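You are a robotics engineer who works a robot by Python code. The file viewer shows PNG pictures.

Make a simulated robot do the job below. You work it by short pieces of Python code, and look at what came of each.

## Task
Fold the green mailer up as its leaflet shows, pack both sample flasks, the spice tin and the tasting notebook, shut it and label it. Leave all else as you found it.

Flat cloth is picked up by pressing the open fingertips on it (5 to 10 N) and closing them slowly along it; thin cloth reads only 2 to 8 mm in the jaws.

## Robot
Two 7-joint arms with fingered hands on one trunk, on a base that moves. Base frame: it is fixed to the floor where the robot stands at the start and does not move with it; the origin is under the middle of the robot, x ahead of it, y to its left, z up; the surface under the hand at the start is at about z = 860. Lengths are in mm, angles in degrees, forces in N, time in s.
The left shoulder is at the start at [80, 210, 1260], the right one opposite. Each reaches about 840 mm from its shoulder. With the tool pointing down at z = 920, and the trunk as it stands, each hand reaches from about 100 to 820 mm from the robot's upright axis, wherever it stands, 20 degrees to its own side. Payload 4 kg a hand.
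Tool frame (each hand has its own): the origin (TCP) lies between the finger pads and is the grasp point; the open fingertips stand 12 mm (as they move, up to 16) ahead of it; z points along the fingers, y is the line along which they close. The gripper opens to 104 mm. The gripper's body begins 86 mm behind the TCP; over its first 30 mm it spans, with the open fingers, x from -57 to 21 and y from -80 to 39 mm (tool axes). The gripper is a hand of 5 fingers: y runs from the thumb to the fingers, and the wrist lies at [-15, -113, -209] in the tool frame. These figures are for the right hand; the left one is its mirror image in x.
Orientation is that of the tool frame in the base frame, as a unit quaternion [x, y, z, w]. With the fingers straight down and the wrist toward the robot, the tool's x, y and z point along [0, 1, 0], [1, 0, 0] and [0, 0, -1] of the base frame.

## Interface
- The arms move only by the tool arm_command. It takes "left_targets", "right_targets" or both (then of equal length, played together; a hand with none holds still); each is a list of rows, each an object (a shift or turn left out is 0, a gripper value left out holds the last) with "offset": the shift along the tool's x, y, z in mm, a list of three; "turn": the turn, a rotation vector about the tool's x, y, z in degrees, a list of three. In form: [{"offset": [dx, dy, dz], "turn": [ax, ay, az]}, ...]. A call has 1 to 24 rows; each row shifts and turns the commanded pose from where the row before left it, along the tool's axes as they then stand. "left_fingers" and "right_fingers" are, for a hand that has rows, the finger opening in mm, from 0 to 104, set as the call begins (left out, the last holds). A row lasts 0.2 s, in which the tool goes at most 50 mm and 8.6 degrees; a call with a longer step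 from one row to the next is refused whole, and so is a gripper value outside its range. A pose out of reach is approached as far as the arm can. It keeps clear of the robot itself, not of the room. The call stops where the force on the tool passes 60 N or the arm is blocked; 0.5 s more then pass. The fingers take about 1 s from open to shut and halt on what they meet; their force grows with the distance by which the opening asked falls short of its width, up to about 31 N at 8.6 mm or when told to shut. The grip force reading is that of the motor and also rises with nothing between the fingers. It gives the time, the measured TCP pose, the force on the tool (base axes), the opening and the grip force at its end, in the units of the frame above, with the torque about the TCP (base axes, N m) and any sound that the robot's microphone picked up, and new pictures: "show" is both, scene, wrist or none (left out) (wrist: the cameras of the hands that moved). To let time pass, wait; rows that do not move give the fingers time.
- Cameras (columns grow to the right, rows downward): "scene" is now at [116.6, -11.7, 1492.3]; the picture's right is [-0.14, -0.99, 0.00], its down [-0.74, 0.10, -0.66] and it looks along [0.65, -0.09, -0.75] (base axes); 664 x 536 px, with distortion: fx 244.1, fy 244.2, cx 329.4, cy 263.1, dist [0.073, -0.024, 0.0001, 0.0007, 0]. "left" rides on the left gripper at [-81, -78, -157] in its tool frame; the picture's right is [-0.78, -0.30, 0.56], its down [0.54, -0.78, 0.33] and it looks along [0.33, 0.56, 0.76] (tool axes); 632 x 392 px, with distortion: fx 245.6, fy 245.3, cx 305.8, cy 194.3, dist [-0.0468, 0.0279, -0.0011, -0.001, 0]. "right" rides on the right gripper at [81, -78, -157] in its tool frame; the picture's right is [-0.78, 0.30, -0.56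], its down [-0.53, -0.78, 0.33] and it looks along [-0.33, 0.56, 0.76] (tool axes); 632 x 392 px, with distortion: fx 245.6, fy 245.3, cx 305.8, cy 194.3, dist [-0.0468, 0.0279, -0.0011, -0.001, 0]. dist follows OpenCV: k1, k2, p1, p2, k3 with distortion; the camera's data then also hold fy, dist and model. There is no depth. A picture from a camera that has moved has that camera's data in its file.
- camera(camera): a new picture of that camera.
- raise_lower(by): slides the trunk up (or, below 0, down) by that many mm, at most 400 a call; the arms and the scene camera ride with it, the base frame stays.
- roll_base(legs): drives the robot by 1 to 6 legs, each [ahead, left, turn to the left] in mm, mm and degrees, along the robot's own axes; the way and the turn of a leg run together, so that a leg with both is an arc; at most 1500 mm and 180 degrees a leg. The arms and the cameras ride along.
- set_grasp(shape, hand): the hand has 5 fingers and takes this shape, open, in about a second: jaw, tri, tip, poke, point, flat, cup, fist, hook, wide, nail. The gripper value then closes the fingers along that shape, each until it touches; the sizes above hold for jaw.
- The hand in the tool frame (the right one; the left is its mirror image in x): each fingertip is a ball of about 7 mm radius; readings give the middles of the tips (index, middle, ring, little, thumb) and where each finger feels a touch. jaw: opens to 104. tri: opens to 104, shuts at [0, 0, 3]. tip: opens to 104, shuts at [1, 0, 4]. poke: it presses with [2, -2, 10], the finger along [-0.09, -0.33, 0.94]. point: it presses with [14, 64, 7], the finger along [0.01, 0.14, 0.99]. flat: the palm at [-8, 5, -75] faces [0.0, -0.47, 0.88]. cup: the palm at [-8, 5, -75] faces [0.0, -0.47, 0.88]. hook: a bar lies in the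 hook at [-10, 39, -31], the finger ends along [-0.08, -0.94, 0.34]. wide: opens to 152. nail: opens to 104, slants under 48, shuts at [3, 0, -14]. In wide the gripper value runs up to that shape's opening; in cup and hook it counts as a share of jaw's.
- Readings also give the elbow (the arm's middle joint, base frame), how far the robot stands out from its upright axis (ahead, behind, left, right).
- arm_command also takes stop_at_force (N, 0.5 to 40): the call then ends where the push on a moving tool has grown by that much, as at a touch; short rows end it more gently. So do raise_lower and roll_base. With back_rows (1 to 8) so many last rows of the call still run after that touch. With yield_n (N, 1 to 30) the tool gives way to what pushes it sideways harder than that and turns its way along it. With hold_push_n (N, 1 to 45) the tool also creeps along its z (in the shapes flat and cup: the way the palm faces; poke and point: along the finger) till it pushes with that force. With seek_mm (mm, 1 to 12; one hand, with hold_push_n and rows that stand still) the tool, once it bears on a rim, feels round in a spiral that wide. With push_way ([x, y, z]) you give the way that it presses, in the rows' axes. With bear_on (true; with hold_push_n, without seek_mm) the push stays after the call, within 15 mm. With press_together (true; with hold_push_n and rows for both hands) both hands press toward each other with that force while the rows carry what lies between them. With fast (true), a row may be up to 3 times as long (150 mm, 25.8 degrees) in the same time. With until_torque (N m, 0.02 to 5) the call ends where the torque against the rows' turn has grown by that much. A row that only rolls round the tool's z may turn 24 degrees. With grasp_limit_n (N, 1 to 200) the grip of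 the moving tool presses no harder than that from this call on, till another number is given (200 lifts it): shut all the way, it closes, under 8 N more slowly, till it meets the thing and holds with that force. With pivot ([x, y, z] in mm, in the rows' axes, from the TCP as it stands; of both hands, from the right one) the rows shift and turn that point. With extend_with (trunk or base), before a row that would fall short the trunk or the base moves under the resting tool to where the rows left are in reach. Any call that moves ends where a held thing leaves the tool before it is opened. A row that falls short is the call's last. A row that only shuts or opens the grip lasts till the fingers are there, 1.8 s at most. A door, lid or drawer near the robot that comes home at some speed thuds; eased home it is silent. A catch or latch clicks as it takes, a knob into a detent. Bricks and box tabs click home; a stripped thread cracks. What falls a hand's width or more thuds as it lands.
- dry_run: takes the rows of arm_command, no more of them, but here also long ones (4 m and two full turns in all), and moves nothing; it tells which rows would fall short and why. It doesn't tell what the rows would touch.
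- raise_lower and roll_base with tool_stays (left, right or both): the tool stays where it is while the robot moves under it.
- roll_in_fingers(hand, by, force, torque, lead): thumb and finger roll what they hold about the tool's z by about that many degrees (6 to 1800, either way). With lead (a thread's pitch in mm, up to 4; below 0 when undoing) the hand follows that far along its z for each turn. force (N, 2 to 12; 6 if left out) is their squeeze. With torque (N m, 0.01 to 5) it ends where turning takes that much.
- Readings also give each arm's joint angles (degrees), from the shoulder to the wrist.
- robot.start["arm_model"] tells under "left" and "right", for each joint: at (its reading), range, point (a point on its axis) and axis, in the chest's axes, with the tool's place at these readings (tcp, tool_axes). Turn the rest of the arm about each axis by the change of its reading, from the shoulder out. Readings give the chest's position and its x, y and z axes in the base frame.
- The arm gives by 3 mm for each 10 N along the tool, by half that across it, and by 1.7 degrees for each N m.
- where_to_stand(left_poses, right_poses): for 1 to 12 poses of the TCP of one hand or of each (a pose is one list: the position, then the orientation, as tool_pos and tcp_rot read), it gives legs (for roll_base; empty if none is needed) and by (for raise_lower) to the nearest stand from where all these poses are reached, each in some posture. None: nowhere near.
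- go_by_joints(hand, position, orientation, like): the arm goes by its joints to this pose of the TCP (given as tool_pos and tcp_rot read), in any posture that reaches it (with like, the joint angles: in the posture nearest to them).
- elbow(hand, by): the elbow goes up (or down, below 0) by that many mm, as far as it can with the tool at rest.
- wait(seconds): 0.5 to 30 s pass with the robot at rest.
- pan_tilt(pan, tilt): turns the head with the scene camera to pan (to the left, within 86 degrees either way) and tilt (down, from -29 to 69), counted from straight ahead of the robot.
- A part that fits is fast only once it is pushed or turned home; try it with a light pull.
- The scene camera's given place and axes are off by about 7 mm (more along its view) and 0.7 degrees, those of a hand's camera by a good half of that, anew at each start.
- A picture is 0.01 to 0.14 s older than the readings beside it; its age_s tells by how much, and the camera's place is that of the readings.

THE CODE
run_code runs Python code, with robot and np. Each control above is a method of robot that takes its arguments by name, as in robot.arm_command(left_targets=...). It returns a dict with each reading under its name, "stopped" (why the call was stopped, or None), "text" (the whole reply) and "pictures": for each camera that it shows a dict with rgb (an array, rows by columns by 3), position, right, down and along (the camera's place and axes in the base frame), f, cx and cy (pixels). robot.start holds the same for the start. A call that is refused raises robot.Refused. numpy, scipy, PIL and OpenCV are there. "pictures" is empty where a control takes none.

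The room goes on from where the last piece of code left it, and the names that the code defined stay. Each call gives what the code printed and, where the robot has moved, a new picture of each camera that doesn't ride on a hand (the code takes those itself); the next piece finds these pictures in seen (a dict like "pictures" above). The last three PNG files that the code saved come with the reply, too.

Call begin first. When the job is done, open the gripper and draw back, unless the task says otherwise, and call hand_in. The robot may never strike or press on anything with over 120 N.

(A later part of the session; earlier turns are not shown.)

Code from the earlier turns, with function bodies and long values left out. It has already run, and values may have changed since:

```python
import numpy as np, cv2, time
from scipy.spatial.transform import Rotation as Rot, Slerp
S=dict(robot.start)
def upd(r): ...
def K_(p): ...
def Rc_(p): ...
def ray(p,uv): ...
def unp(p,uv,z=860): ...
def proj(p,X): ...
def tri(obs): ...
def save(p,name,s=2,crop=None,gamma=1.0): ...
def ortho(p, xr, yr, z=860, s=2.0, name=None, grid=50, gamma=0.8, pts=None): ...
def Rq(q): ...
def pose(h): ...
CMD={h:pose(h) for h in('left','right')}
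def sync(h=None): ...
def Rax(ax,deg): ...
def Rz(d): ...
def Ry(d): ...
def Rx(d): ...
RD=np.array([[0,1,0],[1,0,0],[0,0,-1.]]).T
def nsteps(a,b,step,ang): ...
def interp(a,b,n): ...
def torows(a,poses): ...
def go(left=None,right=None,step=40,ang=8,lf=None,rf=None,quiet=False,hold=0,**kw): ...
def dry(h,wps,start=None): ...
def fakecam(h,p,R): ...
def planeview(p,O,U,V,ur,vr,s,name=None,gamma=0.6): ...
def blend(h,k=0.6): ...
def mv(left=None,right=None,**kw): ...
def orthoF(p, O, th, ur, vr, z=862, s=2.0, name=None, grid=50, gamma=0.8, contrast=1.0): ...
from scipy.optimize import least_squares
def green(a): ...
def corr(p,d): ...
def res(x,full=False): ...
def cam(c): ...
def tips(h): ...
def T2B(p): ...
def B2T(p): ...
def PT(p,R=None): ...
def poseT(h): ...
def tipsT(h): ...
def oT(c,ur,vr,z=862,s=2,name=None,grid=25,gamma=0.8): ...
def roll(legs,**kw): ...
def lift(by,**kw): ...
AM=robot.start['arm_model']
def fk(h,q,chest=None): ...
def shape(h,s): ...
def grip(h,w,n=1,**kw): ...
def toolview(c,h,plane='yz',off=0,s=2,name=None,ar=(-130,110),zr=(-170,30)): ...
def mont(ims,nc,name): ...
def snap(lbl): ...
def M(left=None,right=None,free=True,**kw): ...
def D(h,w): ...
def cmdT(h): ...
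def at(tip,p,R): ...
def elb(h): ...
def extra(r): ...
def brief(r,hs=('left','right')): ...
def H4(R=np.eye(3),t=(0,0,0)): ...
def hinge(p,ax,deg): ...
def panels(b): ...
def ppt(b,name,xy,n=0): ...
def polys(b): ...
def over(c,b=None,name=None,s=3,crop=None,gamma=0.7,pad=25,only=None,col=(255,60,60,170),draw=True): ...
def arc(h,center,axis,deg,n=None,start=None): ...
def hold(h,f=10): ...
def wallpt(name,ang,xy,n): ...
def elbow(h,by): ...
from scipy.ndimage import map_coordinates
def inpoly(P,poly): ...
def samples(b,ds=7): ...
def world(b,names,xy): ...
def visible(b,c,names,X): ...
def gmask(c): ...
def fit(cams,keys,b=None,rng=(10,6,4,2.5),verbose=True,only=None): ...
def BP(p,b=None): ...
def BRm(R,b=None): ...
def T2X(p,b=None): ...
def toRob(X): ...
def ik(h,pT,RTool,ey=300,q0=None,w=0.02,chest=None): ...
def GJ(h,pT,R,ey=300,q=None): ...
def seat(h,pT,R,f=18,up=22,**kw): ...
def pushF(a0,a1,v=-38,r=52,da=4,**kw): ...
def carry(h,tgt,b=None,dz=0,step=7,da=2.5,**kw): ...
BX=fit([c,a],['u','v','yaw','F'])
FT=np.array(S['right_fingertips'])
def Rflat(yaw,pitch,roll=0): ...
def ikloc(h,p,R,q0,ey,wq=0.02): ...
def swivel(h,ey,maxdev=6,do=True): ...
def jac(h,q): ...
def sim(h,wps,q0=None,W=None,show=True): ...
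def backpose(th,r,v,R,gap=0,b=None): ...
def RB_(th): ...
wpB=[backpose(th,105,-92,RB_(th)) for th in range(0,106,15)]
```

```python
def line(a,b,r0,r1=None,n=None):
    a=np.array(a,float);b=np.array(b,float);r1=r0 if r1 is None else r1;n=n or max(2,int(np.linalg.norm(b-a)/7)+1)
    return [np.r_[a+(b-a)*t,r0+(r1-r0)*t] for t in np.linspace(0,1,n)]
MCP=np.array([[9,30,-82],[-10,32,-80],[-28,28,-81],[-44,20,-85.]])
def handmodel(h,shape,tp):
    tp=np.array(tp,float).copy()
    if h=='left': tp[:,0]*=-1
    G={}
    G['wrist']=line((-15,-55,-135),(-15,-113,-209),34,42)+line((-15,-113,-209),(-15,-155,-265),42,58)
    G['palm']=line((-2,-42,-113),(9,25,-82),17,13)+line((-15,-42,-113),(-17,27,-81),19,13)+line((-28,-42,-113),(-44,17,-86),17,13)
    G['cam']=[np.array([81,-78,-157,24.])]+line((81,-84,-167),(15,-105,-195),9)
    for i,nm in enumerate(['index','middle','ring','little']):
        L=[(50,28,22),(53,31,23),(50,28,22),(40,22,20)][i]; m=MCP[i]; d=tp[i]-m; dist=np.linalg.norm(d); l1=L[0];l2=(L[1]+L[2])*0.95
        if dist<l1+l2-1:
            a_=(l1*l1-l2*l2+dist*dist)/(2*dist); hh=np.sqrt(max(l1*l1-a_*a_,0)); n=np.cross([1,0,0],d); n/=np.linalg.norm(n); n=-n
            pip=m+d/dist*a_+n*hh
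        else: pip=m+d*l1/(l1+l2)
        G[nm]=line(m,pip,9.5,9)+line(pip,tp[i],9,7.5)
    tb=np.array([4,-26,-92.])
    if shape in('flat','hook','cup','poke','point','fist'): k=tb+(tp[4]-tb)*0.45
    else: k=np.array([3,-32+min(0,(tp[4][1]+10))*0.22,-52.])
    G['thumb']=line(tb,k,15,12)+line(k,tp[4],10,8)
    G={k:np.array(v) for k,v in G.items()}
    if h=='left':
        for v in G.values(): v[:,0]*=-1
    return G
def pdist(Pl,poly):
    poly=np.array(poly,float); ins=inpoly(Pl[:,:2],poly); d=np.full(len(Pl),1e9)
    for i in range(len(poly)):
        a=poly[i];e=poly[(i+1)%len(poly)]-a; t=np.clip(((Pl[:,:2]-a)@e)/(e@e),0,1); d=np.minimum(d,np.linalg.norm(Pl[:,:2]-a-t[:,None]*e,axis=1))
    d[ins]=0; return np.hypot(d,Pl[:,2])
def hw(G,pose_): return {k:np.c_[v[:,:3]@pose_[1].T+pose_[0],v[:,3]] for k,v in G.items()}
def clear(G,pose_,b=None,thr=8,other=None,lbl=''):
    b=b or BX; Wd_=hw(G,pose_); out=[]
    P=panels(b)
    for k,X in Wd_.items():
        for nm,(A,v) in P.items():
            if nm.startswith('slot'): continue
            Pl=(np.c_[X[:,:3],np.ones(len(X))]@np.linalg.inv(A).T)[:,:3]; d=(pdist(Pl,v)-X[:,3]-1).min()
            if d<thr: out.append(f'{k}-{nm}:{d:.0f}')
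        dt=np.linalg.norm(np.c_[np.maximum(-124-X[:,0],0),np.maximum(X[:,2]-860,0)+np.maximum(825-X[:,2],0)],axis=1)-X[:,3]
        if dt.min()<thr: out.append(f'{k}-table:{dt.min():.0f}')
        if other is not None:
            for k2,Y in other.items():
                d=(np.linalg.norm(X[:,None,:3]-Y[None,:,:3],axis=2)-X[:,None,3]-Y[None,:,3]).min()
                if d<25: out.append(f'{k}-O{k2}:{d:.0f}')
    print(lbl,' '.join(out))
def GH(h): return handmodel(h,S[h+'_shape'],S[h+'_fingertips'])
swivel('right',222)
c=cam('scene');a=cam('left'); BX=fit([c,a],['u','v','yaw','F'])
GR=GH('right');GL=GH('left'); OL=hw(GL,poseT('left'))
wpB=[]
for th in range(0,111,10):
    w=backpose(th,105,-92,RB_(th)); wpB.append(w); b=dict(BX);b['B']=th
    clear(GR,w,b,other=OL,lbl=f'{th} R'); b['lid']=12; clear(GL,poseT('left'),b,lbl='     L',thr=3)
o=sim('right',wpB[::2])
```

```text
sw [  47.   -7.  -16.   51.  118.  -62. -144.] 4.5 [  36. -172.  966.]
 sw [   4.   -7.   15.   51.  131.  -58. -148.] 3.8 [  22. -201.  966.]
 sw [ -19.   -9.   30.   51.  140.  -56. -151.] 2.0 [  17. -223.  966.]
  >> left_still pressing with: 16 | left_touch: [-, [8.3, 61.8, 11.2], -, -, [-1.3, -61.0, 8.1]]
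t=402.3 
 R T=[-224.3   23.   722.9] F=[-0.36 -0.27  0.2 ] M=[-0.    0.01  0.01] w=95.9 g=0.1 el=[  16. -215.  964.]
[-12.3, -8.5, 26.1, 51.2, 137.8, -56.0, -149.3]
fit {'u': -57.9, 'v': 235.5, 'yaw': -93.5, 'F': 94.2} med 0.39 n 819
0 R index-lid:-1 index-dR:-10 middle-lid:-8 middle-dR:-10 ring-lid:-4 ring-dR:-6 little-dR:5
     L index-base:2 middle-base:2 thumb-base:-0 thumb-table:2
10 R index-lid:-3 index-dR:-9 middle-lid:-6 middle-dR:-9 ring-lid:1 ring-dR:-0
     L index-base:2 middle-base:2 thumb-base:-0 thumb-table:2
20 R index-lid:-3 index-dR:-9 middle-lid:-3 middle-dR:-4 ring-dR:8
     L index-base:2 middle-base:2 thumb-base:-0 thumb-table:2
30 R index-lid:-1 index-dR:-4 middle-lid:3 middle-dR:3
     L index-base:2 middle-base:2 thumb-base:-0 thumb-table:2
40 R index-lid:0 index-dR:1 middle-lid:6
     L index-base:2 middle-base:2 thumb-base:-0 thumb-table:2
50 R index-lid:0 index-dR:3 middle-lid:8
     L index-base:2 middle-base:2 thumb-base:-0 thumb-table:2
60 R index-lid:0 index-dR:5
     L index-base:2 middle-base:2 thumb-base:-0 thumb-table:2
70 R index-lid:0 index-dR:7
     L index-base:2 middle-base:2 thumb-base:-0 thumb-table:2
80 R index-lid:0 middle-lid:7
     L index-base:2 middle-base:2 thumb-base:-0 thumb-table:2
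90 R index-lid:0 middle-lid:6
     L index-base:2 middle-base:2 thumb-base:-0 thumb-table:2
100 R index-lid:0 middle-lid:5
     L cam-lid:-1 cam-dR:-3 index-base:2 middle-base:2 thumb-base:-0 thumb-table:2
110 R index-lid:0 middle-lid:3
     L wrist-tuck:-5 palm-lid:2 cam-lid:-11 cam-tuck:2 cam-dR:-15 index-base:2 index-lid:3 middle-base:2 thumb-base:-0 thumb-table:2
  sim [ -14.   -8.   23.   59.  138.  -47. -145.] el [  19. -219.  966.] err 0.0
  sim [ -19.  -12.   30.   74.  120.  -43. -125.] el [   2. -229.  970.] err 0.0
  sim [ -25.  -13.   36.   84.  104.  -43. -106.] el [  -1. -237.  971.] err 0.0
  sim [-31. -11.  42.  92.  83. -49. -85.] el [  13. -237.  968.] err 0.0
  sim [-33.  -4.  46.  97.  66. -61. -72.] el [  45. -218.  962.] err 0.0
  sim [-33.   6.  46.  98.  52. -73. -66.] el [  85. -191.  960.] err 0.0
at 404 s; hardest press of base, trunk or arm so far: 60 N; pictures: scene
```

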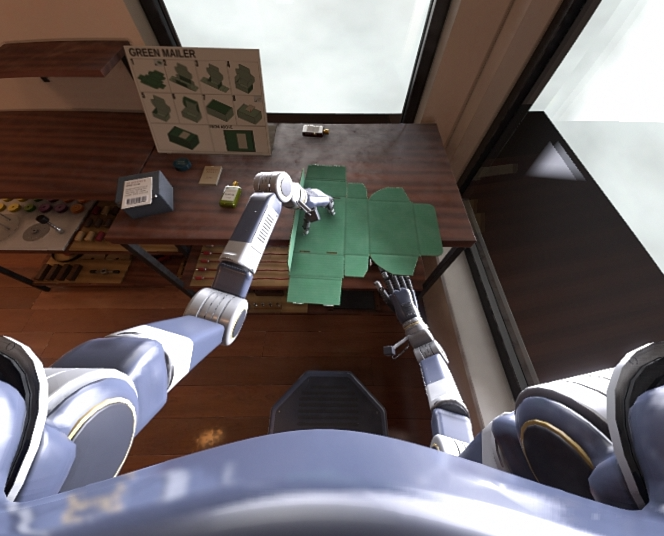

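```python
M(right=backpose(0,105,-92,RB_(0),gap=14),step=12); print(T2X(tipsT('right')))
for a0,a1 in((0,25),(25,50)):
    r=M(right=[backpose(th,105,-92,RB_(th)) for th in np.linspace(a0,a1,8)],free=False,hold=2)
    if r['stopped']: break
BX['B']=45;BX['lid']=8
c=cam('scene');a=cam('left'); BX=fit([c,a],['u','v','yaw','B','lid']); over(c,name='a.png',s=4); over(a,name='b.png',s=2)
```

```text
>> left_still pressing with: 16 | left_touch: [-, [7.9, 62.4, 10.8], -, -, [-3.0, -61.4, 7.6]]
t=407.5 
 R T=[-194.6   35.   743.8] F=[ 0.23 -0.16 -0.1 ] M=[ 0.   -0.01  0.01] w=95.9 g=0.1 el=[  28. -216.  964.]
   err right [-1.33 -0.22  0.8 ] 0.1 q [-12.8, -6.8, 23.7, 55.4, 137.6, -50.0, -147.0]
[[ 181.94  -93.17  -25.2 ]
 [ 198.7   -74.06  -20.96]
 [ 221.87  -72.91  -24.31]
 [ 252.09  -85.66  -35.03]
 [ 172.78 -141.45  -42.32]]
  >> left_still pressing with: 16 | left_touch: [-, [8.3, 61.4, 11.6], -, -, [-3.3, -62.6, 8.3]] | right_touch: [[15.8, 99.0, -28.5], [-7.5, 115.4, -18.8], -, -, -]
t=410.4 
 R T=[-194.4   34.9  809.2] F=[-0.39 -0.37 -3.42] M=[-0.07  0.12  0.  ] w=95.9 g=0.0 el=[   1. -234.  973.]
   err right [ 1.62 -0.14 -0.56] 0.4 q [-22.9, -13.0, 32.4, 76.6, 117.9, -41.4, -120.7]
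  >> left_still pressing with: 16 | left_touch: [-, [7.7, 62.2, 12.3], -, -, [-4.1, -61.9, 7.7]] | right_touch: [[16.4, 105.9, -24.5], -, -, -, -]
t=413.4 
 R T=[-197.    50.8  854.3] F=[ 0.14 -1.92 -1.81] M=[ 0.11  0.12 -0.12] w=0.0 g=0.0 el=[   3. -240.  974.]
   err right [-0.03 -0.04  1.58] 0.6 q [-29.9, -13.2, 39.8, 88.5, 95.4, -43.7, -95.5]
fit {'u': -58.4, 'v': 235.5, 'yaw': -93.2, 'B': 51.7, 'lid': 1.4} med 0.39 n 708
at 415 s; hardest press of base, trunk or arm so far: 60 N; pictures: scene, a.png, b.png
```

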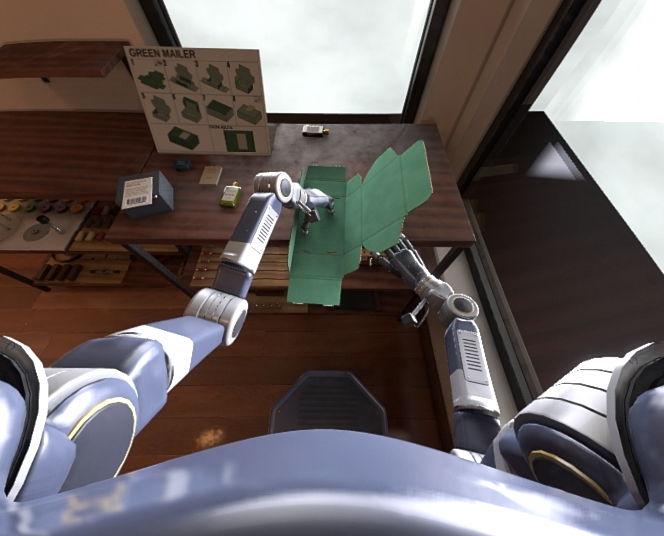

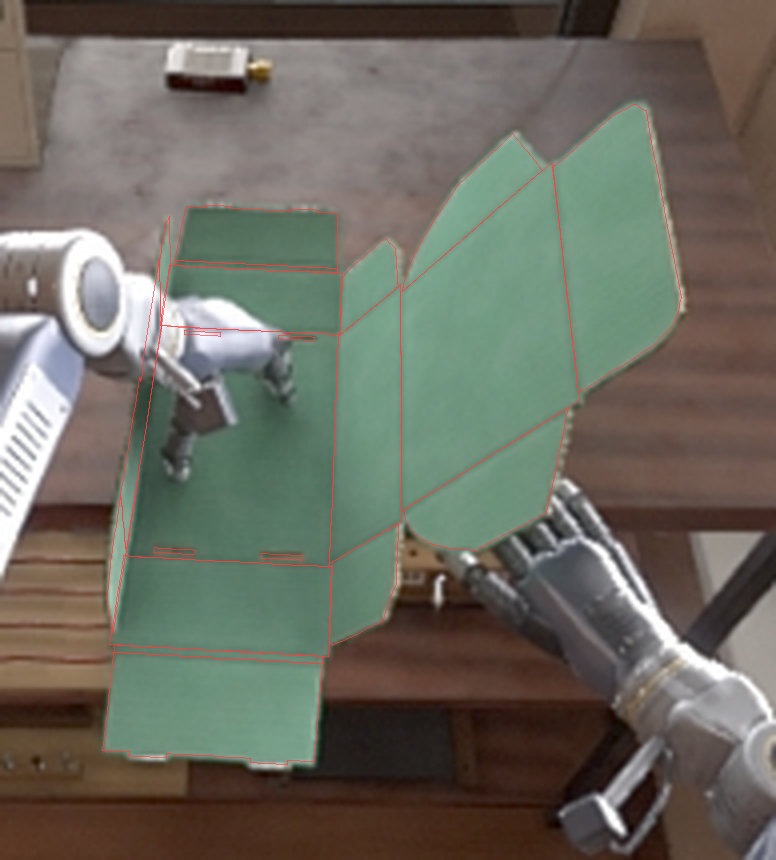

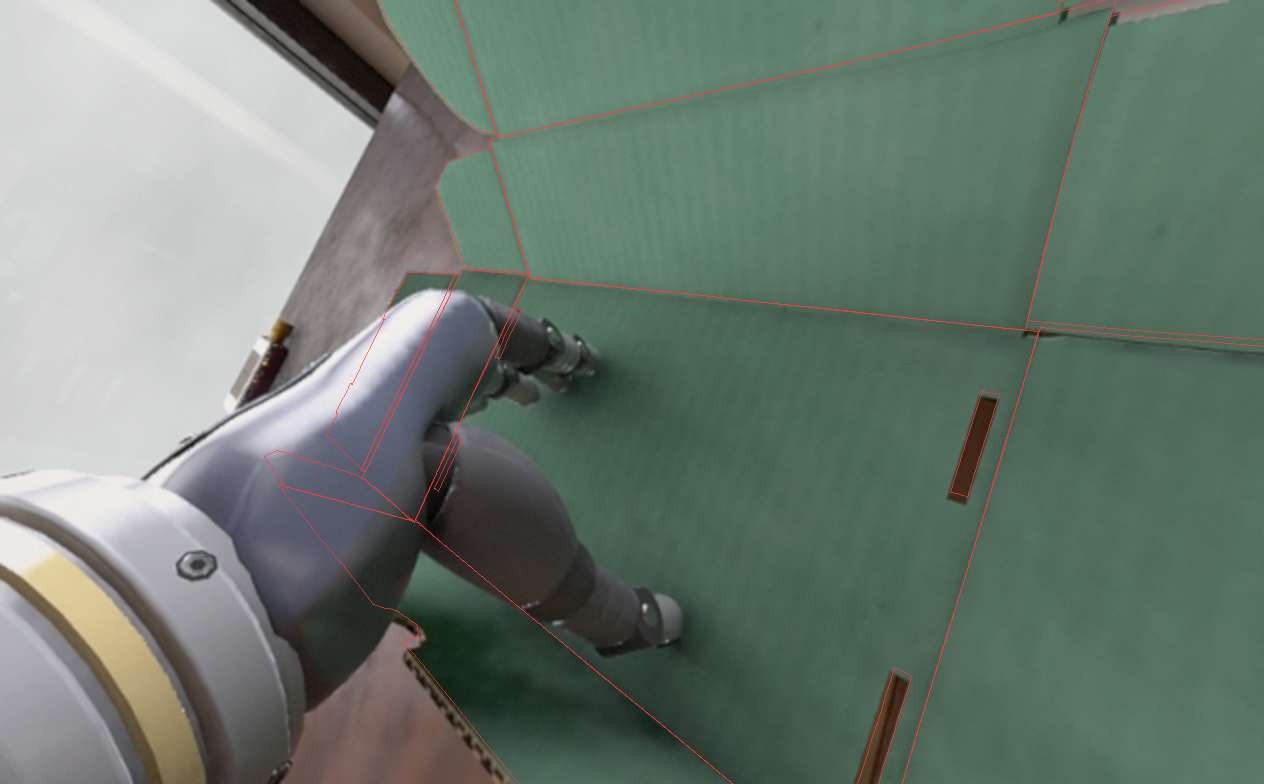

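```python
r=M(right=[backpose(th,105,-92+(th-50)*0.3,RB_(th)) for th in np.linspace(50,96,14)],free=False,hold=2)
BX['B']=96
c=cam('scene');a=cam('left'); BX=fit([c,a],['u','v','yaw','B','lid'])
r=M(right=[backpose(th,105,-78,RB_(max(th,70))) for th in np.linspace(96,45,9)],free=False,hold=2)
BX['B']=60;BX['lid']=0
c=cam('scene');a=cam('left'); BX=fit([c,a],['u','v','yaw','B','lid','F']); over(c,name='a.png',s=4); over(a,name='b.png',s=2)
```

```text
>> left_still pressing with: 16 | left_touch: [-, [8.0, 62.4, 11.3], -, -, [-4.2, -61.8, 7.6]] | right_touch: [[16.5, 102.4, -22.3], -, -, -, -]
t=420.5 
 R T=[-178.4  102.3  900.6] F=[-0.64 -1.91 -0.23] M=[ 0.1  -0.04 -0.01] w=95.8 g=0.0 el=[  97. -185.  963.]
   err right [ 1.91  0.02 -0.19] 0.4 q [-32.2, 7.4, 46.9, 95.8, 52.6, -72.7, -67.9]
fit {'u': -57.7, 'v': 235.7, 'yaw': -93.1, 'B': 92.2, 'lid': 7.1} med 0.47 n 945
  >> left_still pressing with: 16 | left_touch: [-, [7.7, 62.0, 12.1], -, -, [-4.9, -62.2, 7.5]]
t=425.7 
 R T=[-183.7   34.   851.9] F=[ 0.   -0.22 -0.53] M=[ 0.04  0.02 -0.01] w=95.8 g=0.1 el=[  61. -205.  959.]
   err right [ 0.8   0.62 -0.85] 0.3 q [-28.1, -0.7, 51.9, 85.9, 73.3, -64.4, -86.5]
fit {'u': -58.4, 'v': 235.6, 'yaw': -93.1, 'B': 63.4, 'lid': -0.4, 'F': 94.3} med 0.4 n 770
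at 427 s; hardest press of base, trunk or arm so far: 60 N; pictures: scene, a.png, b.png
```

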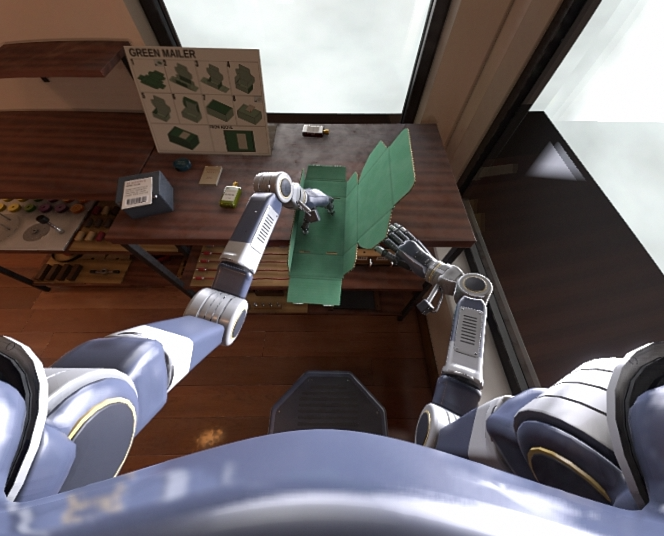

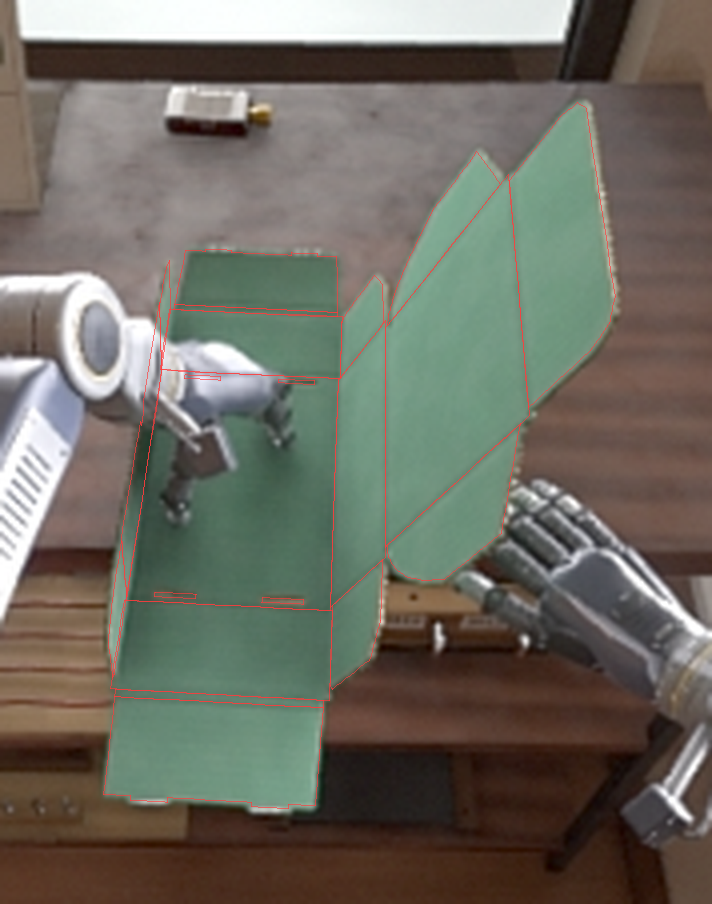

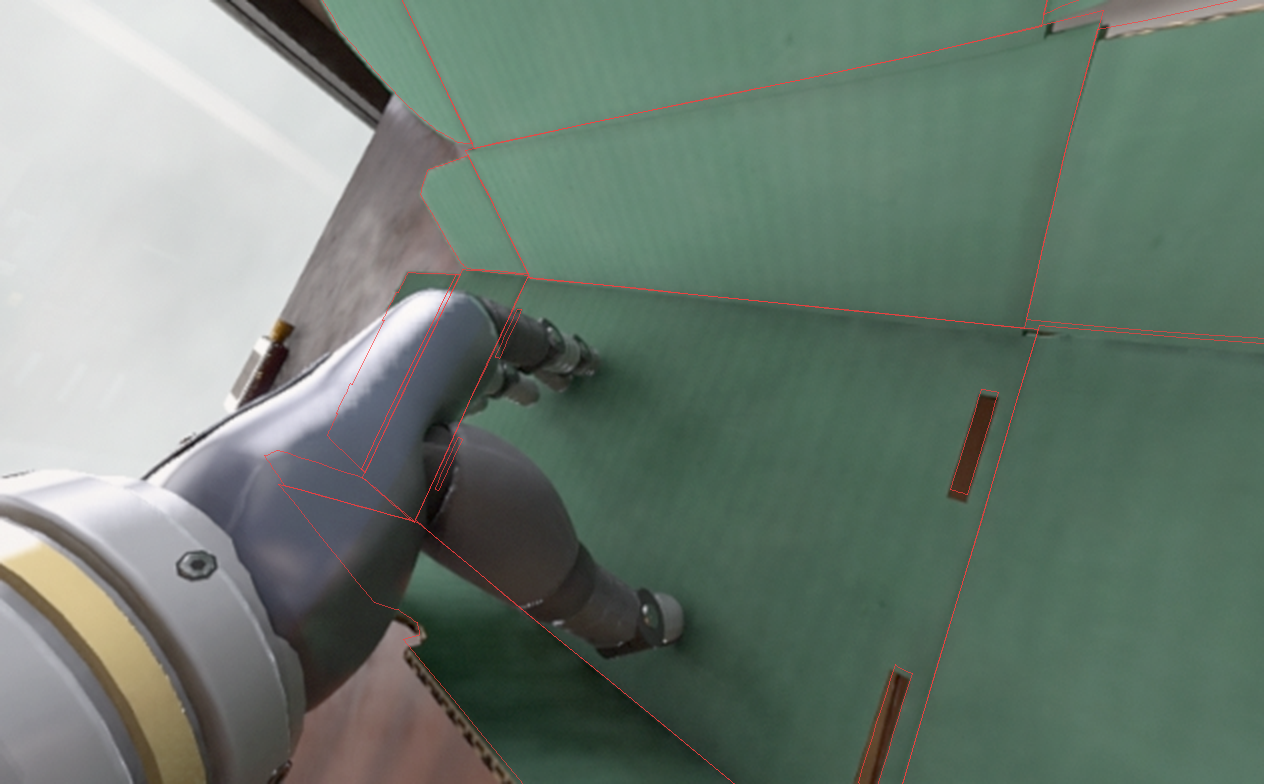

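```python
def unhold(h,dz,w=None):
    p,R=cmdT(h); M(**{h:(p+[0,0,20],None)},quiet=True); blend(h,1.0)
    p,R=cmdT(h); M(**{h:([p[0],p[1],860+dz],None),('lf' if h=='left' else 'rf'):w},quiet=True)
unhold('left',105,56)
Rl=BRm(RD)
sim('left',[(BP([-72,-15,105]),Rl),(BP([-72,-15,12]),Rl)])
M(left=(BP([-72,-15,105]),Rl))
M(left=(BP([-72,-15,40]),Rl),step=15,stop_at_force=4)
seat('left',BP([-72,-15,0]),Rl,16); print(T2X(tipsT('left')))
GL=GH('left'); OL=hw(GL,poseT('left'))
def RB2(th): return Rflat(np.interp(th,[50,90,120],[45,55,60]),np.interp(th,[50,90,120],[0,-10,-18]))
wpB=[]
for th in (45,60,75,90,105,120):
    w=backpose(th,92,-45,RB2(th)); wpB.append(w); b=dict(BX);b['B']=th
    clear(GR,w,b,other=OL,lbl=f'{th} R'); b['lid']=10; clear(GL,poseT('left'),b,lbl='     L',thr=8)
o=sim('right',wpB)
```

```text
sim [  7.  61. -18.  42.  53. -97. -82.] el [ 331.  245. 1098.] err 0.0
  sim [  5.  57. -18.  30.  52. -87. -92.] el [ 320.  238. 1081.] err 0.0
t=433.5 
 L T=[-67.  308.7 965.5] F=[-0.04 -0.31  0.6 ] M=[0.01 0.   0.01] w=55.0 g=0.0 el=[ 329.  247. 1095.]
   err left [ 2.49 -0.03  0.5 ] 0.4 q [6.9, 60.5, -17.2, 42.9, 52.8, -97.7, -81.3]
t=436.5 
 L T=[-70.2 308.3 898. ] F=[-0.41  0.53 -0.1 ] M=[-0.04  0.01 -0.03] w=55.0 g=0.0 el=[ 319.  240. 1082.]
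   err left [-0.71  0.17 -2.  ] 0.3 q [6.1, 56.8, -17.4, 36.4, 51.7, -90.4, -87.9]
  >> left_still pressing with: 16 | left_touch: [[-9.5, 36.1, 11.6], [8.9, 33.9, 11.6], -, -, -]
t=440.4 
 L T=[-69.1 308.5 873.8] F=[-0.8   0.76 13.36] M=[-0.55  0.16 -0.08] w=54.5 g=0.1 el=[ 321.  238. 1082.]
[[ -38.19  -20.95   11.27]
 [ -38.78   -3.85   10.13]
 [ -36.49   12.55   14.76]
 [ -36.26   27.27   26.65]
 [-107.98  -13.79    9.9 ]]
45 R index-lid:-1 middle-lid:5
     L index-base:1 index-table:4 middle-base:0 middle-table:3 ring-base:5 ring-table:7 thumb-table:2
60 R index-lid:0 middle-lid:5
     L index-base:1 index-table:4 middle-base:0 middle-table:3 ring-base:5 ring-table:7 thumb-table:2
75 R index-lid:0 middle-lid:5
     L index-base:1 index-table:4 middle-base:0 middle-table:3 ring-base:5 ring-table:7 thumb-table:2
90 R index-lid:0 middle-lid:3
     L index-base:1 index-table:4 middle-base:0 middle-table:3 ring-base:5 ring-table:7 thumb-table:2
105 R index-lid:0 middle-lid:1
     L index-base:1 index-table:4 middle-base:0 middle-table:3 ring-base:5 ring-table:7 thumb-table:2
120 R index-lid:2 middle-B:8 middle-lid:0
     L index-base:1 index-table:4 middle-base:0 middle-table:3 ring-base:5 ring-table:7 thumb-table:2
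  sim [-21.  14.  54.  77.  58. -75. -89.] el [ 129. -175.  967.] err 0.0
  sim [-22.  16.  52.  81.  53. -78. -84.] el [ 137. -171.  969.] err 0.0
  sim [-21.  19.  49.  83.  47. -83. -80.] el [ 154. -166.  973.] err 0.0
  sim [-21.  23.  46.  83.  41. -86. -77.] el [ 170. -160.  979.] err 0.0
  sim [-23.  26.  43.  83.  36. -87. -74.] el [ 180. -154.  984.] err 0.0
  sim [-24.  28.  40.  81.  31. -88. -72.] el [ 191. -148.  989.] err 0.0
at 440 s; hardest press of base, trunk or arm so far: 60 N; pictures: scene
```

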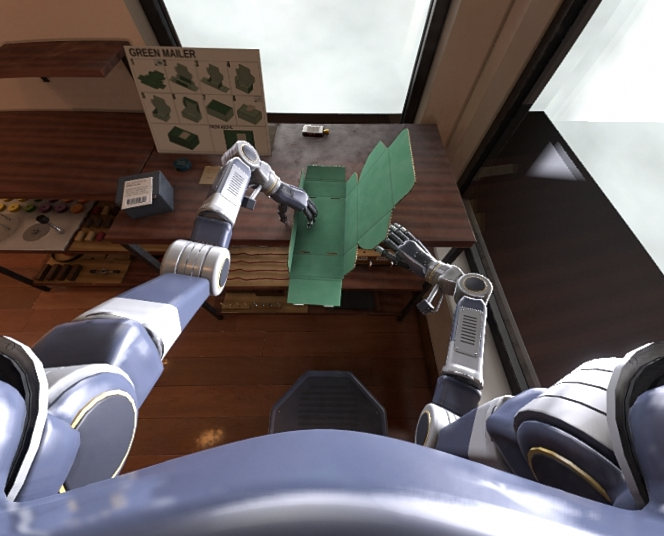

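```python
M(right=wpB[0],step=15,quiet=True)
r=M(right=[backpose(th,np.interp(th,[60,120],[96,88]),-45,RB2(th)) for th in np.linspace(48,119,20)],free=False,hold=2)
BX['B']=117;BX['lid']=8
c=cam('scene');a=cam('left'); BX=fit([c,a],['u','v','yaw','B','lid']); over(c,name='a.png',s=4); over(a,name='b.png',s=2)
r=M(right=[backpose(th,90,-45,RB2(th)) for th in np.linspace(119,70,9)],free=False,hold=2)
BX['B']=88;BX['lid']=0
c=cam('scene');a=cam('left'); BX=fit([c,a],['u','v','yaw','B','lid','F']); over(a,name='c.png',s=2)
```

```text
>> left_still pressing with: 16 | left_touch: [[-10.8, 36.9, 11.6], [9.2, 33.8, 12.8], -, -, -]
  >> left_still pressing with: 16 | left_touch: [[-10.2, 34.2, 12.5], [8.5, 35.4, 11.2], -, -, -] | right_touch: [-, [-6.8, 114.8, -18.8], -, -, -]
t=446.4 
 R T=[-138.7  115.   894.5] F=[-0.15 -1.87  0.43] M=[ 0.15 -0.01 -0.11] w=95.8 g=0.0 el=[ 187. -148.  986.]
   err right [ 0.14  0.29 -0.58] 0.3 q [-23.6, 27.1, 40.1, 81.6, 32.3, -87.9, -72.3]
fit {'u': -58.8, 'v': 235.6, 'yaw': -93.2, 'B': 120.1, 'lid': 0.0} med 0.39 n 784
  >> left_still pressing with: 16 | left_touch: [[-10.2, 38.7, 12.2], [8.9, 34.6, 12.1], -, -, -]
t=448.8 
 R T=[-147.5   58.9  875.9] F=[ 0.26 -0.37 -0.09] M=[-0.01 -0.03  0.01] w=0.1 g=0.0 el=[ 147. -169.  968.]
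   err right [ 0.99  0.27 -0.82] 0.3 q [-21.3, 17.0, 48.7, 82.8, 50.0, -80.6, -80.4]
fit {'u': -59.3, 'v': 235.2, 'yaw': -93.0, 'B': 92.6, 'lid': -7.4, 'F': 93.4} med 0.39 n 736
at 449 s; hardest press of base, trunk or arm so far: 60 N; pictures: scene, a.png, b.png, c.png
```

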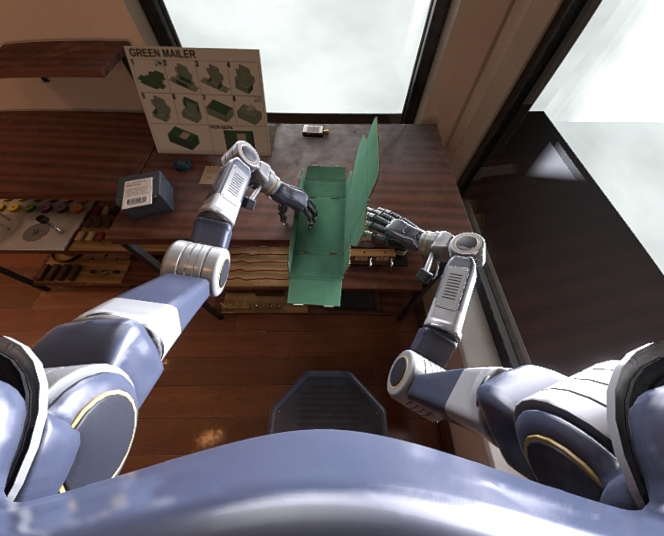

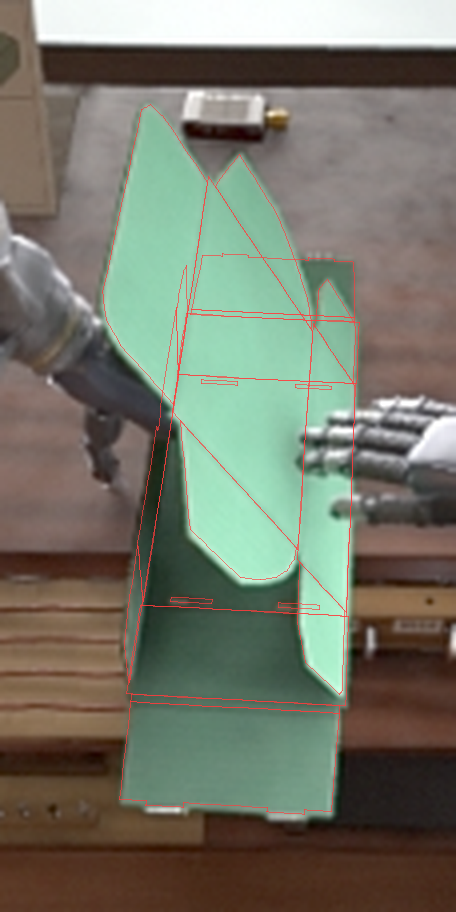

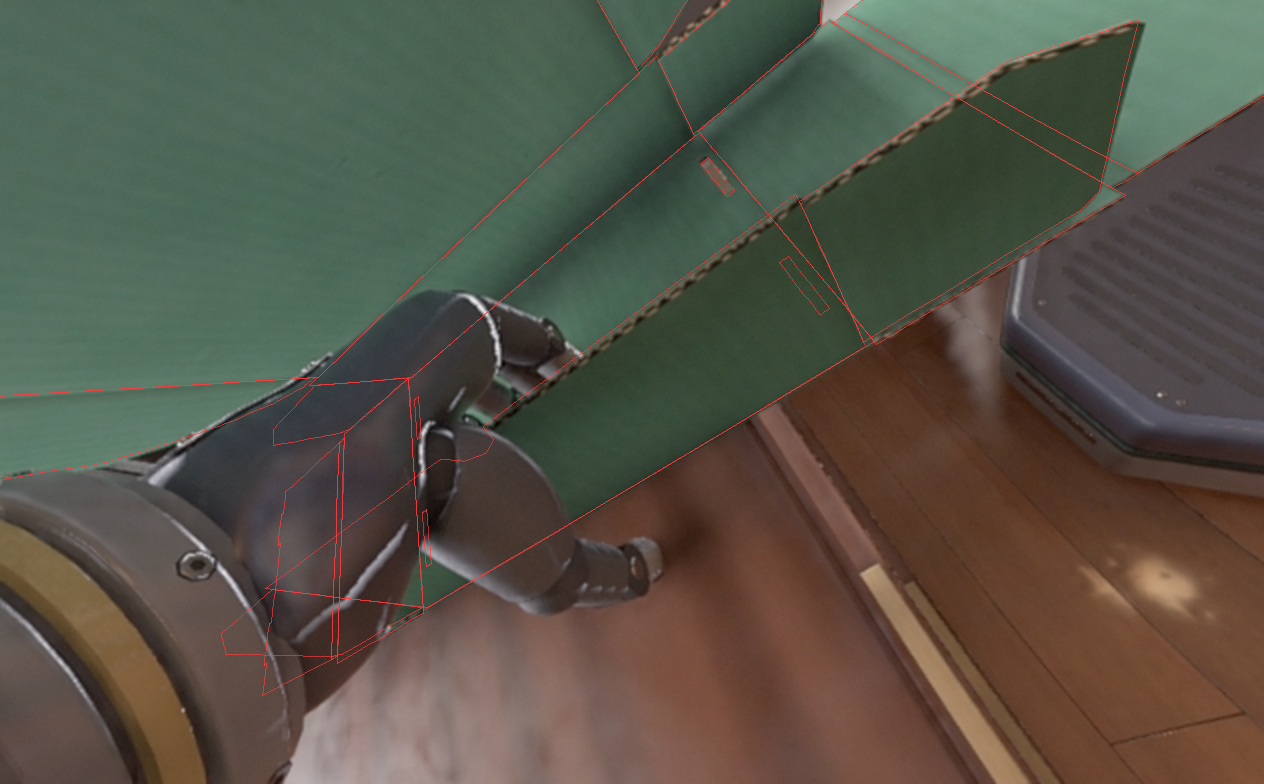

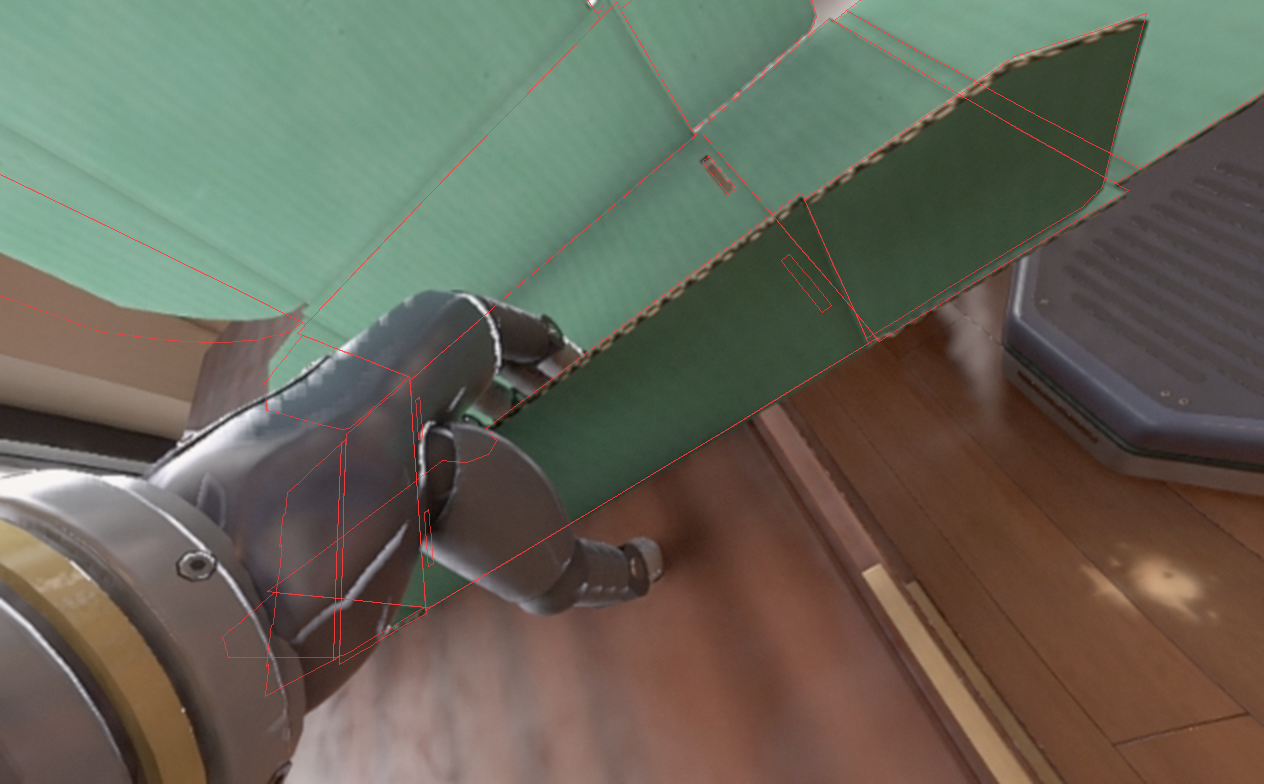

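```python
b2=cam('right')
for B0,l0 in((95,0),(92,3),(98,0)):
    b=dict(BX);b.update(B=B0,lid=l0); b=fit([c,a,b2],['u','v','yaw','B','lid','F'],b=b)
BX=b
over(c,name='a.png',s=4); over(a,name='b.png',s=2); over(b2,name='c.png',s=2)
```

```text
fit {'u': -59.3, 'v': 235.2, 'yaw': -92.9, 'B': 92.6, 'lid': -0.3, 'F': 93.3} med 0.36 n 1083
fit {'u': -59.3, 'v': 235.2, 'yaw': -92.9, 'B': 92.6, 'lid': -0.2, 'F': 93.3} med 0.37 n 1020
fit {'u': -59.3, 'v': 235.2, 'yaw': -92.9, 'B': 92.6, 'lid': -0.3, 'F': 93.3} med 0.36 n 1081
at 449 s; hardest press of base, trunk or arm so far: 60 N; pictures: a.png, b.png, c.png
```

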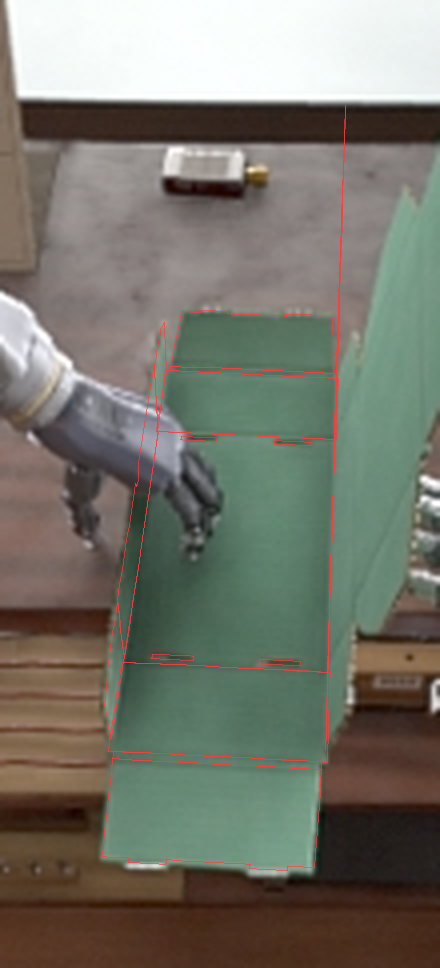

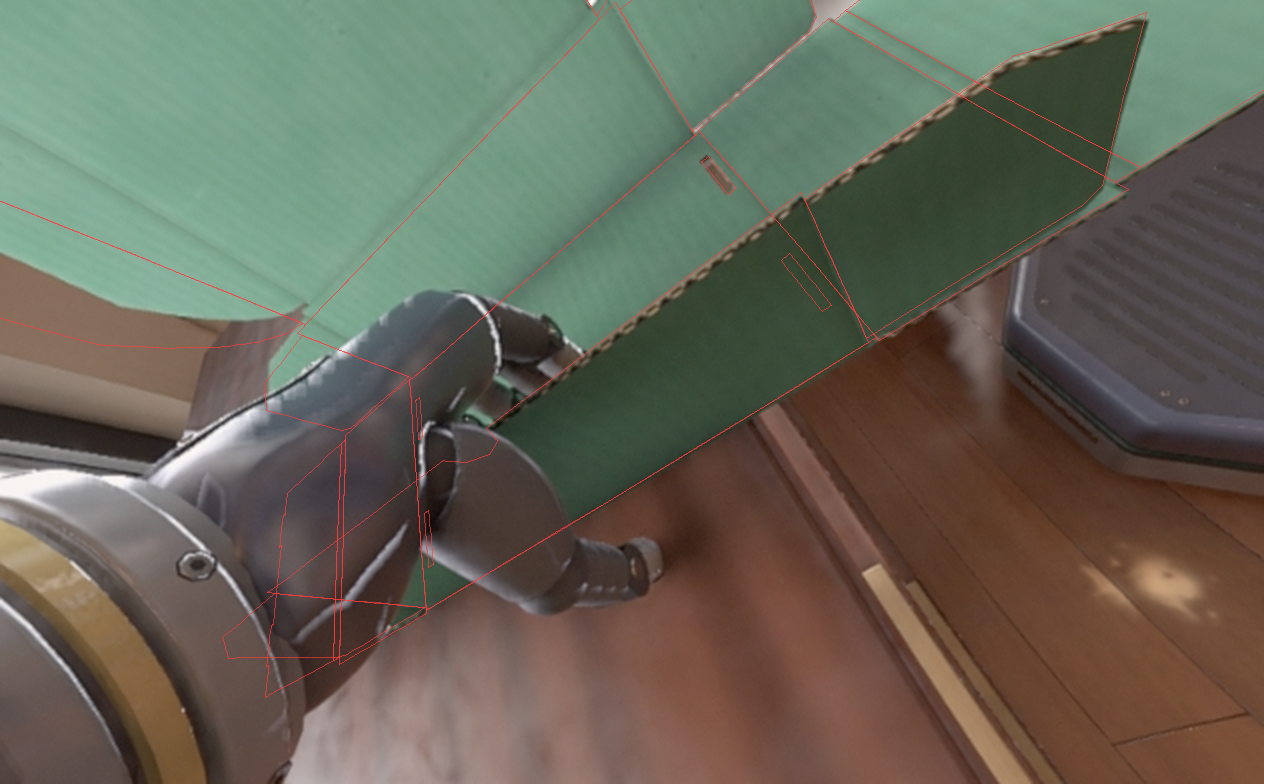

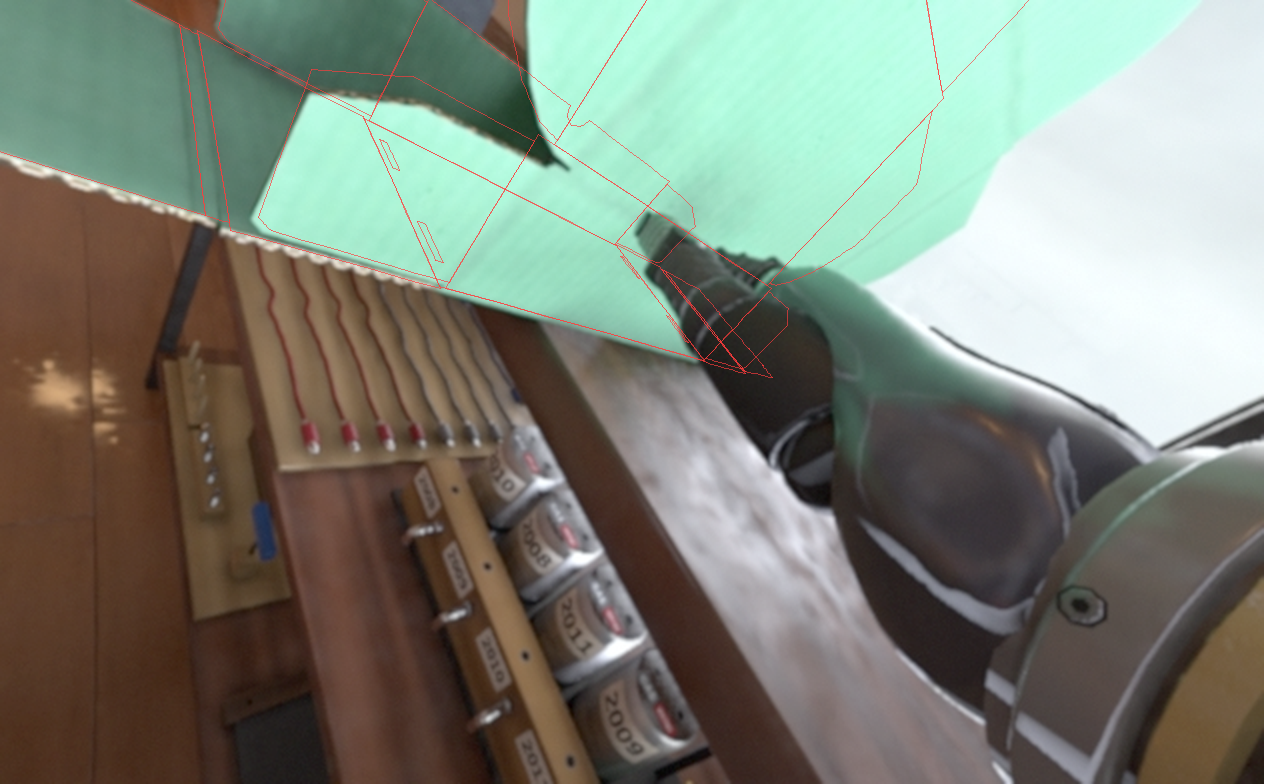

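```python
def multifit(cams,keys,inits,b=None):
    res_=[]
    for ini in inits:
        bb=dict(b or BX);bb.update(ini); bb=fit(cams,keys,b=bb,verbose=False); res_.append((score(cams,bb),bb))
    res_.sort(key=lambda t:-t[0])
    for s_,bb in res_: print(round(s_),{k:bb[k] for k in keys})
    return res_[0][1]
def score(cams,b):
    sm=samples(b); names=np.array([s[0] for s in sm]);xy=np.array([s[1] for s in sm]);tg=np.array([s[2] for s in sm])
    X=world(b,names,xy);X2=world(b,names,xy+tg);tot=0
    for c in cams:
        gm=cv2.GaussianBlur(gmask(c),(0,0),0.6)
        d=(T2B(X)-c['position'])@Rc_(c).T
        ok=(d[:,2]>20)&(np.hypot(d[:,0],d[:,1])<1.7*d[:,2])&visible(b,c,names,X)
        if not ok.any(): continue
        uv=proj(c,T2B(X[ok]));t=proj(c,T2B(X2[ok]))-uv;L=np.linalg.norm(t,axis=1);t/=L[:,None]+1e-9;n=np.c_[-t[:,1],t[:,0]]
        k=1.5 if c['name']=='scene' else 3
        g=[map_coordinates(gm,[(uv+s*k*n)[:,1],(uv+s*k*n)[:,0]],order=1,mode='nearest') for s in(-1,1)]
        Hh,Ww=gm.shape; ins=(uv[:,0]>3)&(uv[:,0]<Ww-4)&(uv[:,1]>3)&(uv[:,1]<Hh-4)
        tot+=(abs(g[0]-g[1])*ins).sum()
    return tot
BX=multifit([c,a,b2],['u','v','yaw','B','lid','F'],[dict(B=x) for x in(76,80,84)])
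over(c,name='a.png',s=4); over(a,name='b.png',s=2); over(b2,name='c.png',s=2)
```

```text
351 {'u': -59.4, 'v': 235.0, 'yaw': -93.0, 'B': 92.8, 'lid': -17.9, 'F': 93.2}
342 {'u': -59.3, 'v': 235.0, 'yaw': -93.0, 'B': 92.7, 'lid': -19.6, 'F': 93.2}
342 {'u': -59.3, 'v': 235.0, 'yaw': -93.0, 'B': 92.8, 'lid': -19.5, 'F': 93.2}
at 449 s; hardest press of base, trunk or arm so far: 60 N; pictures: a.png, b.png, c.png
```

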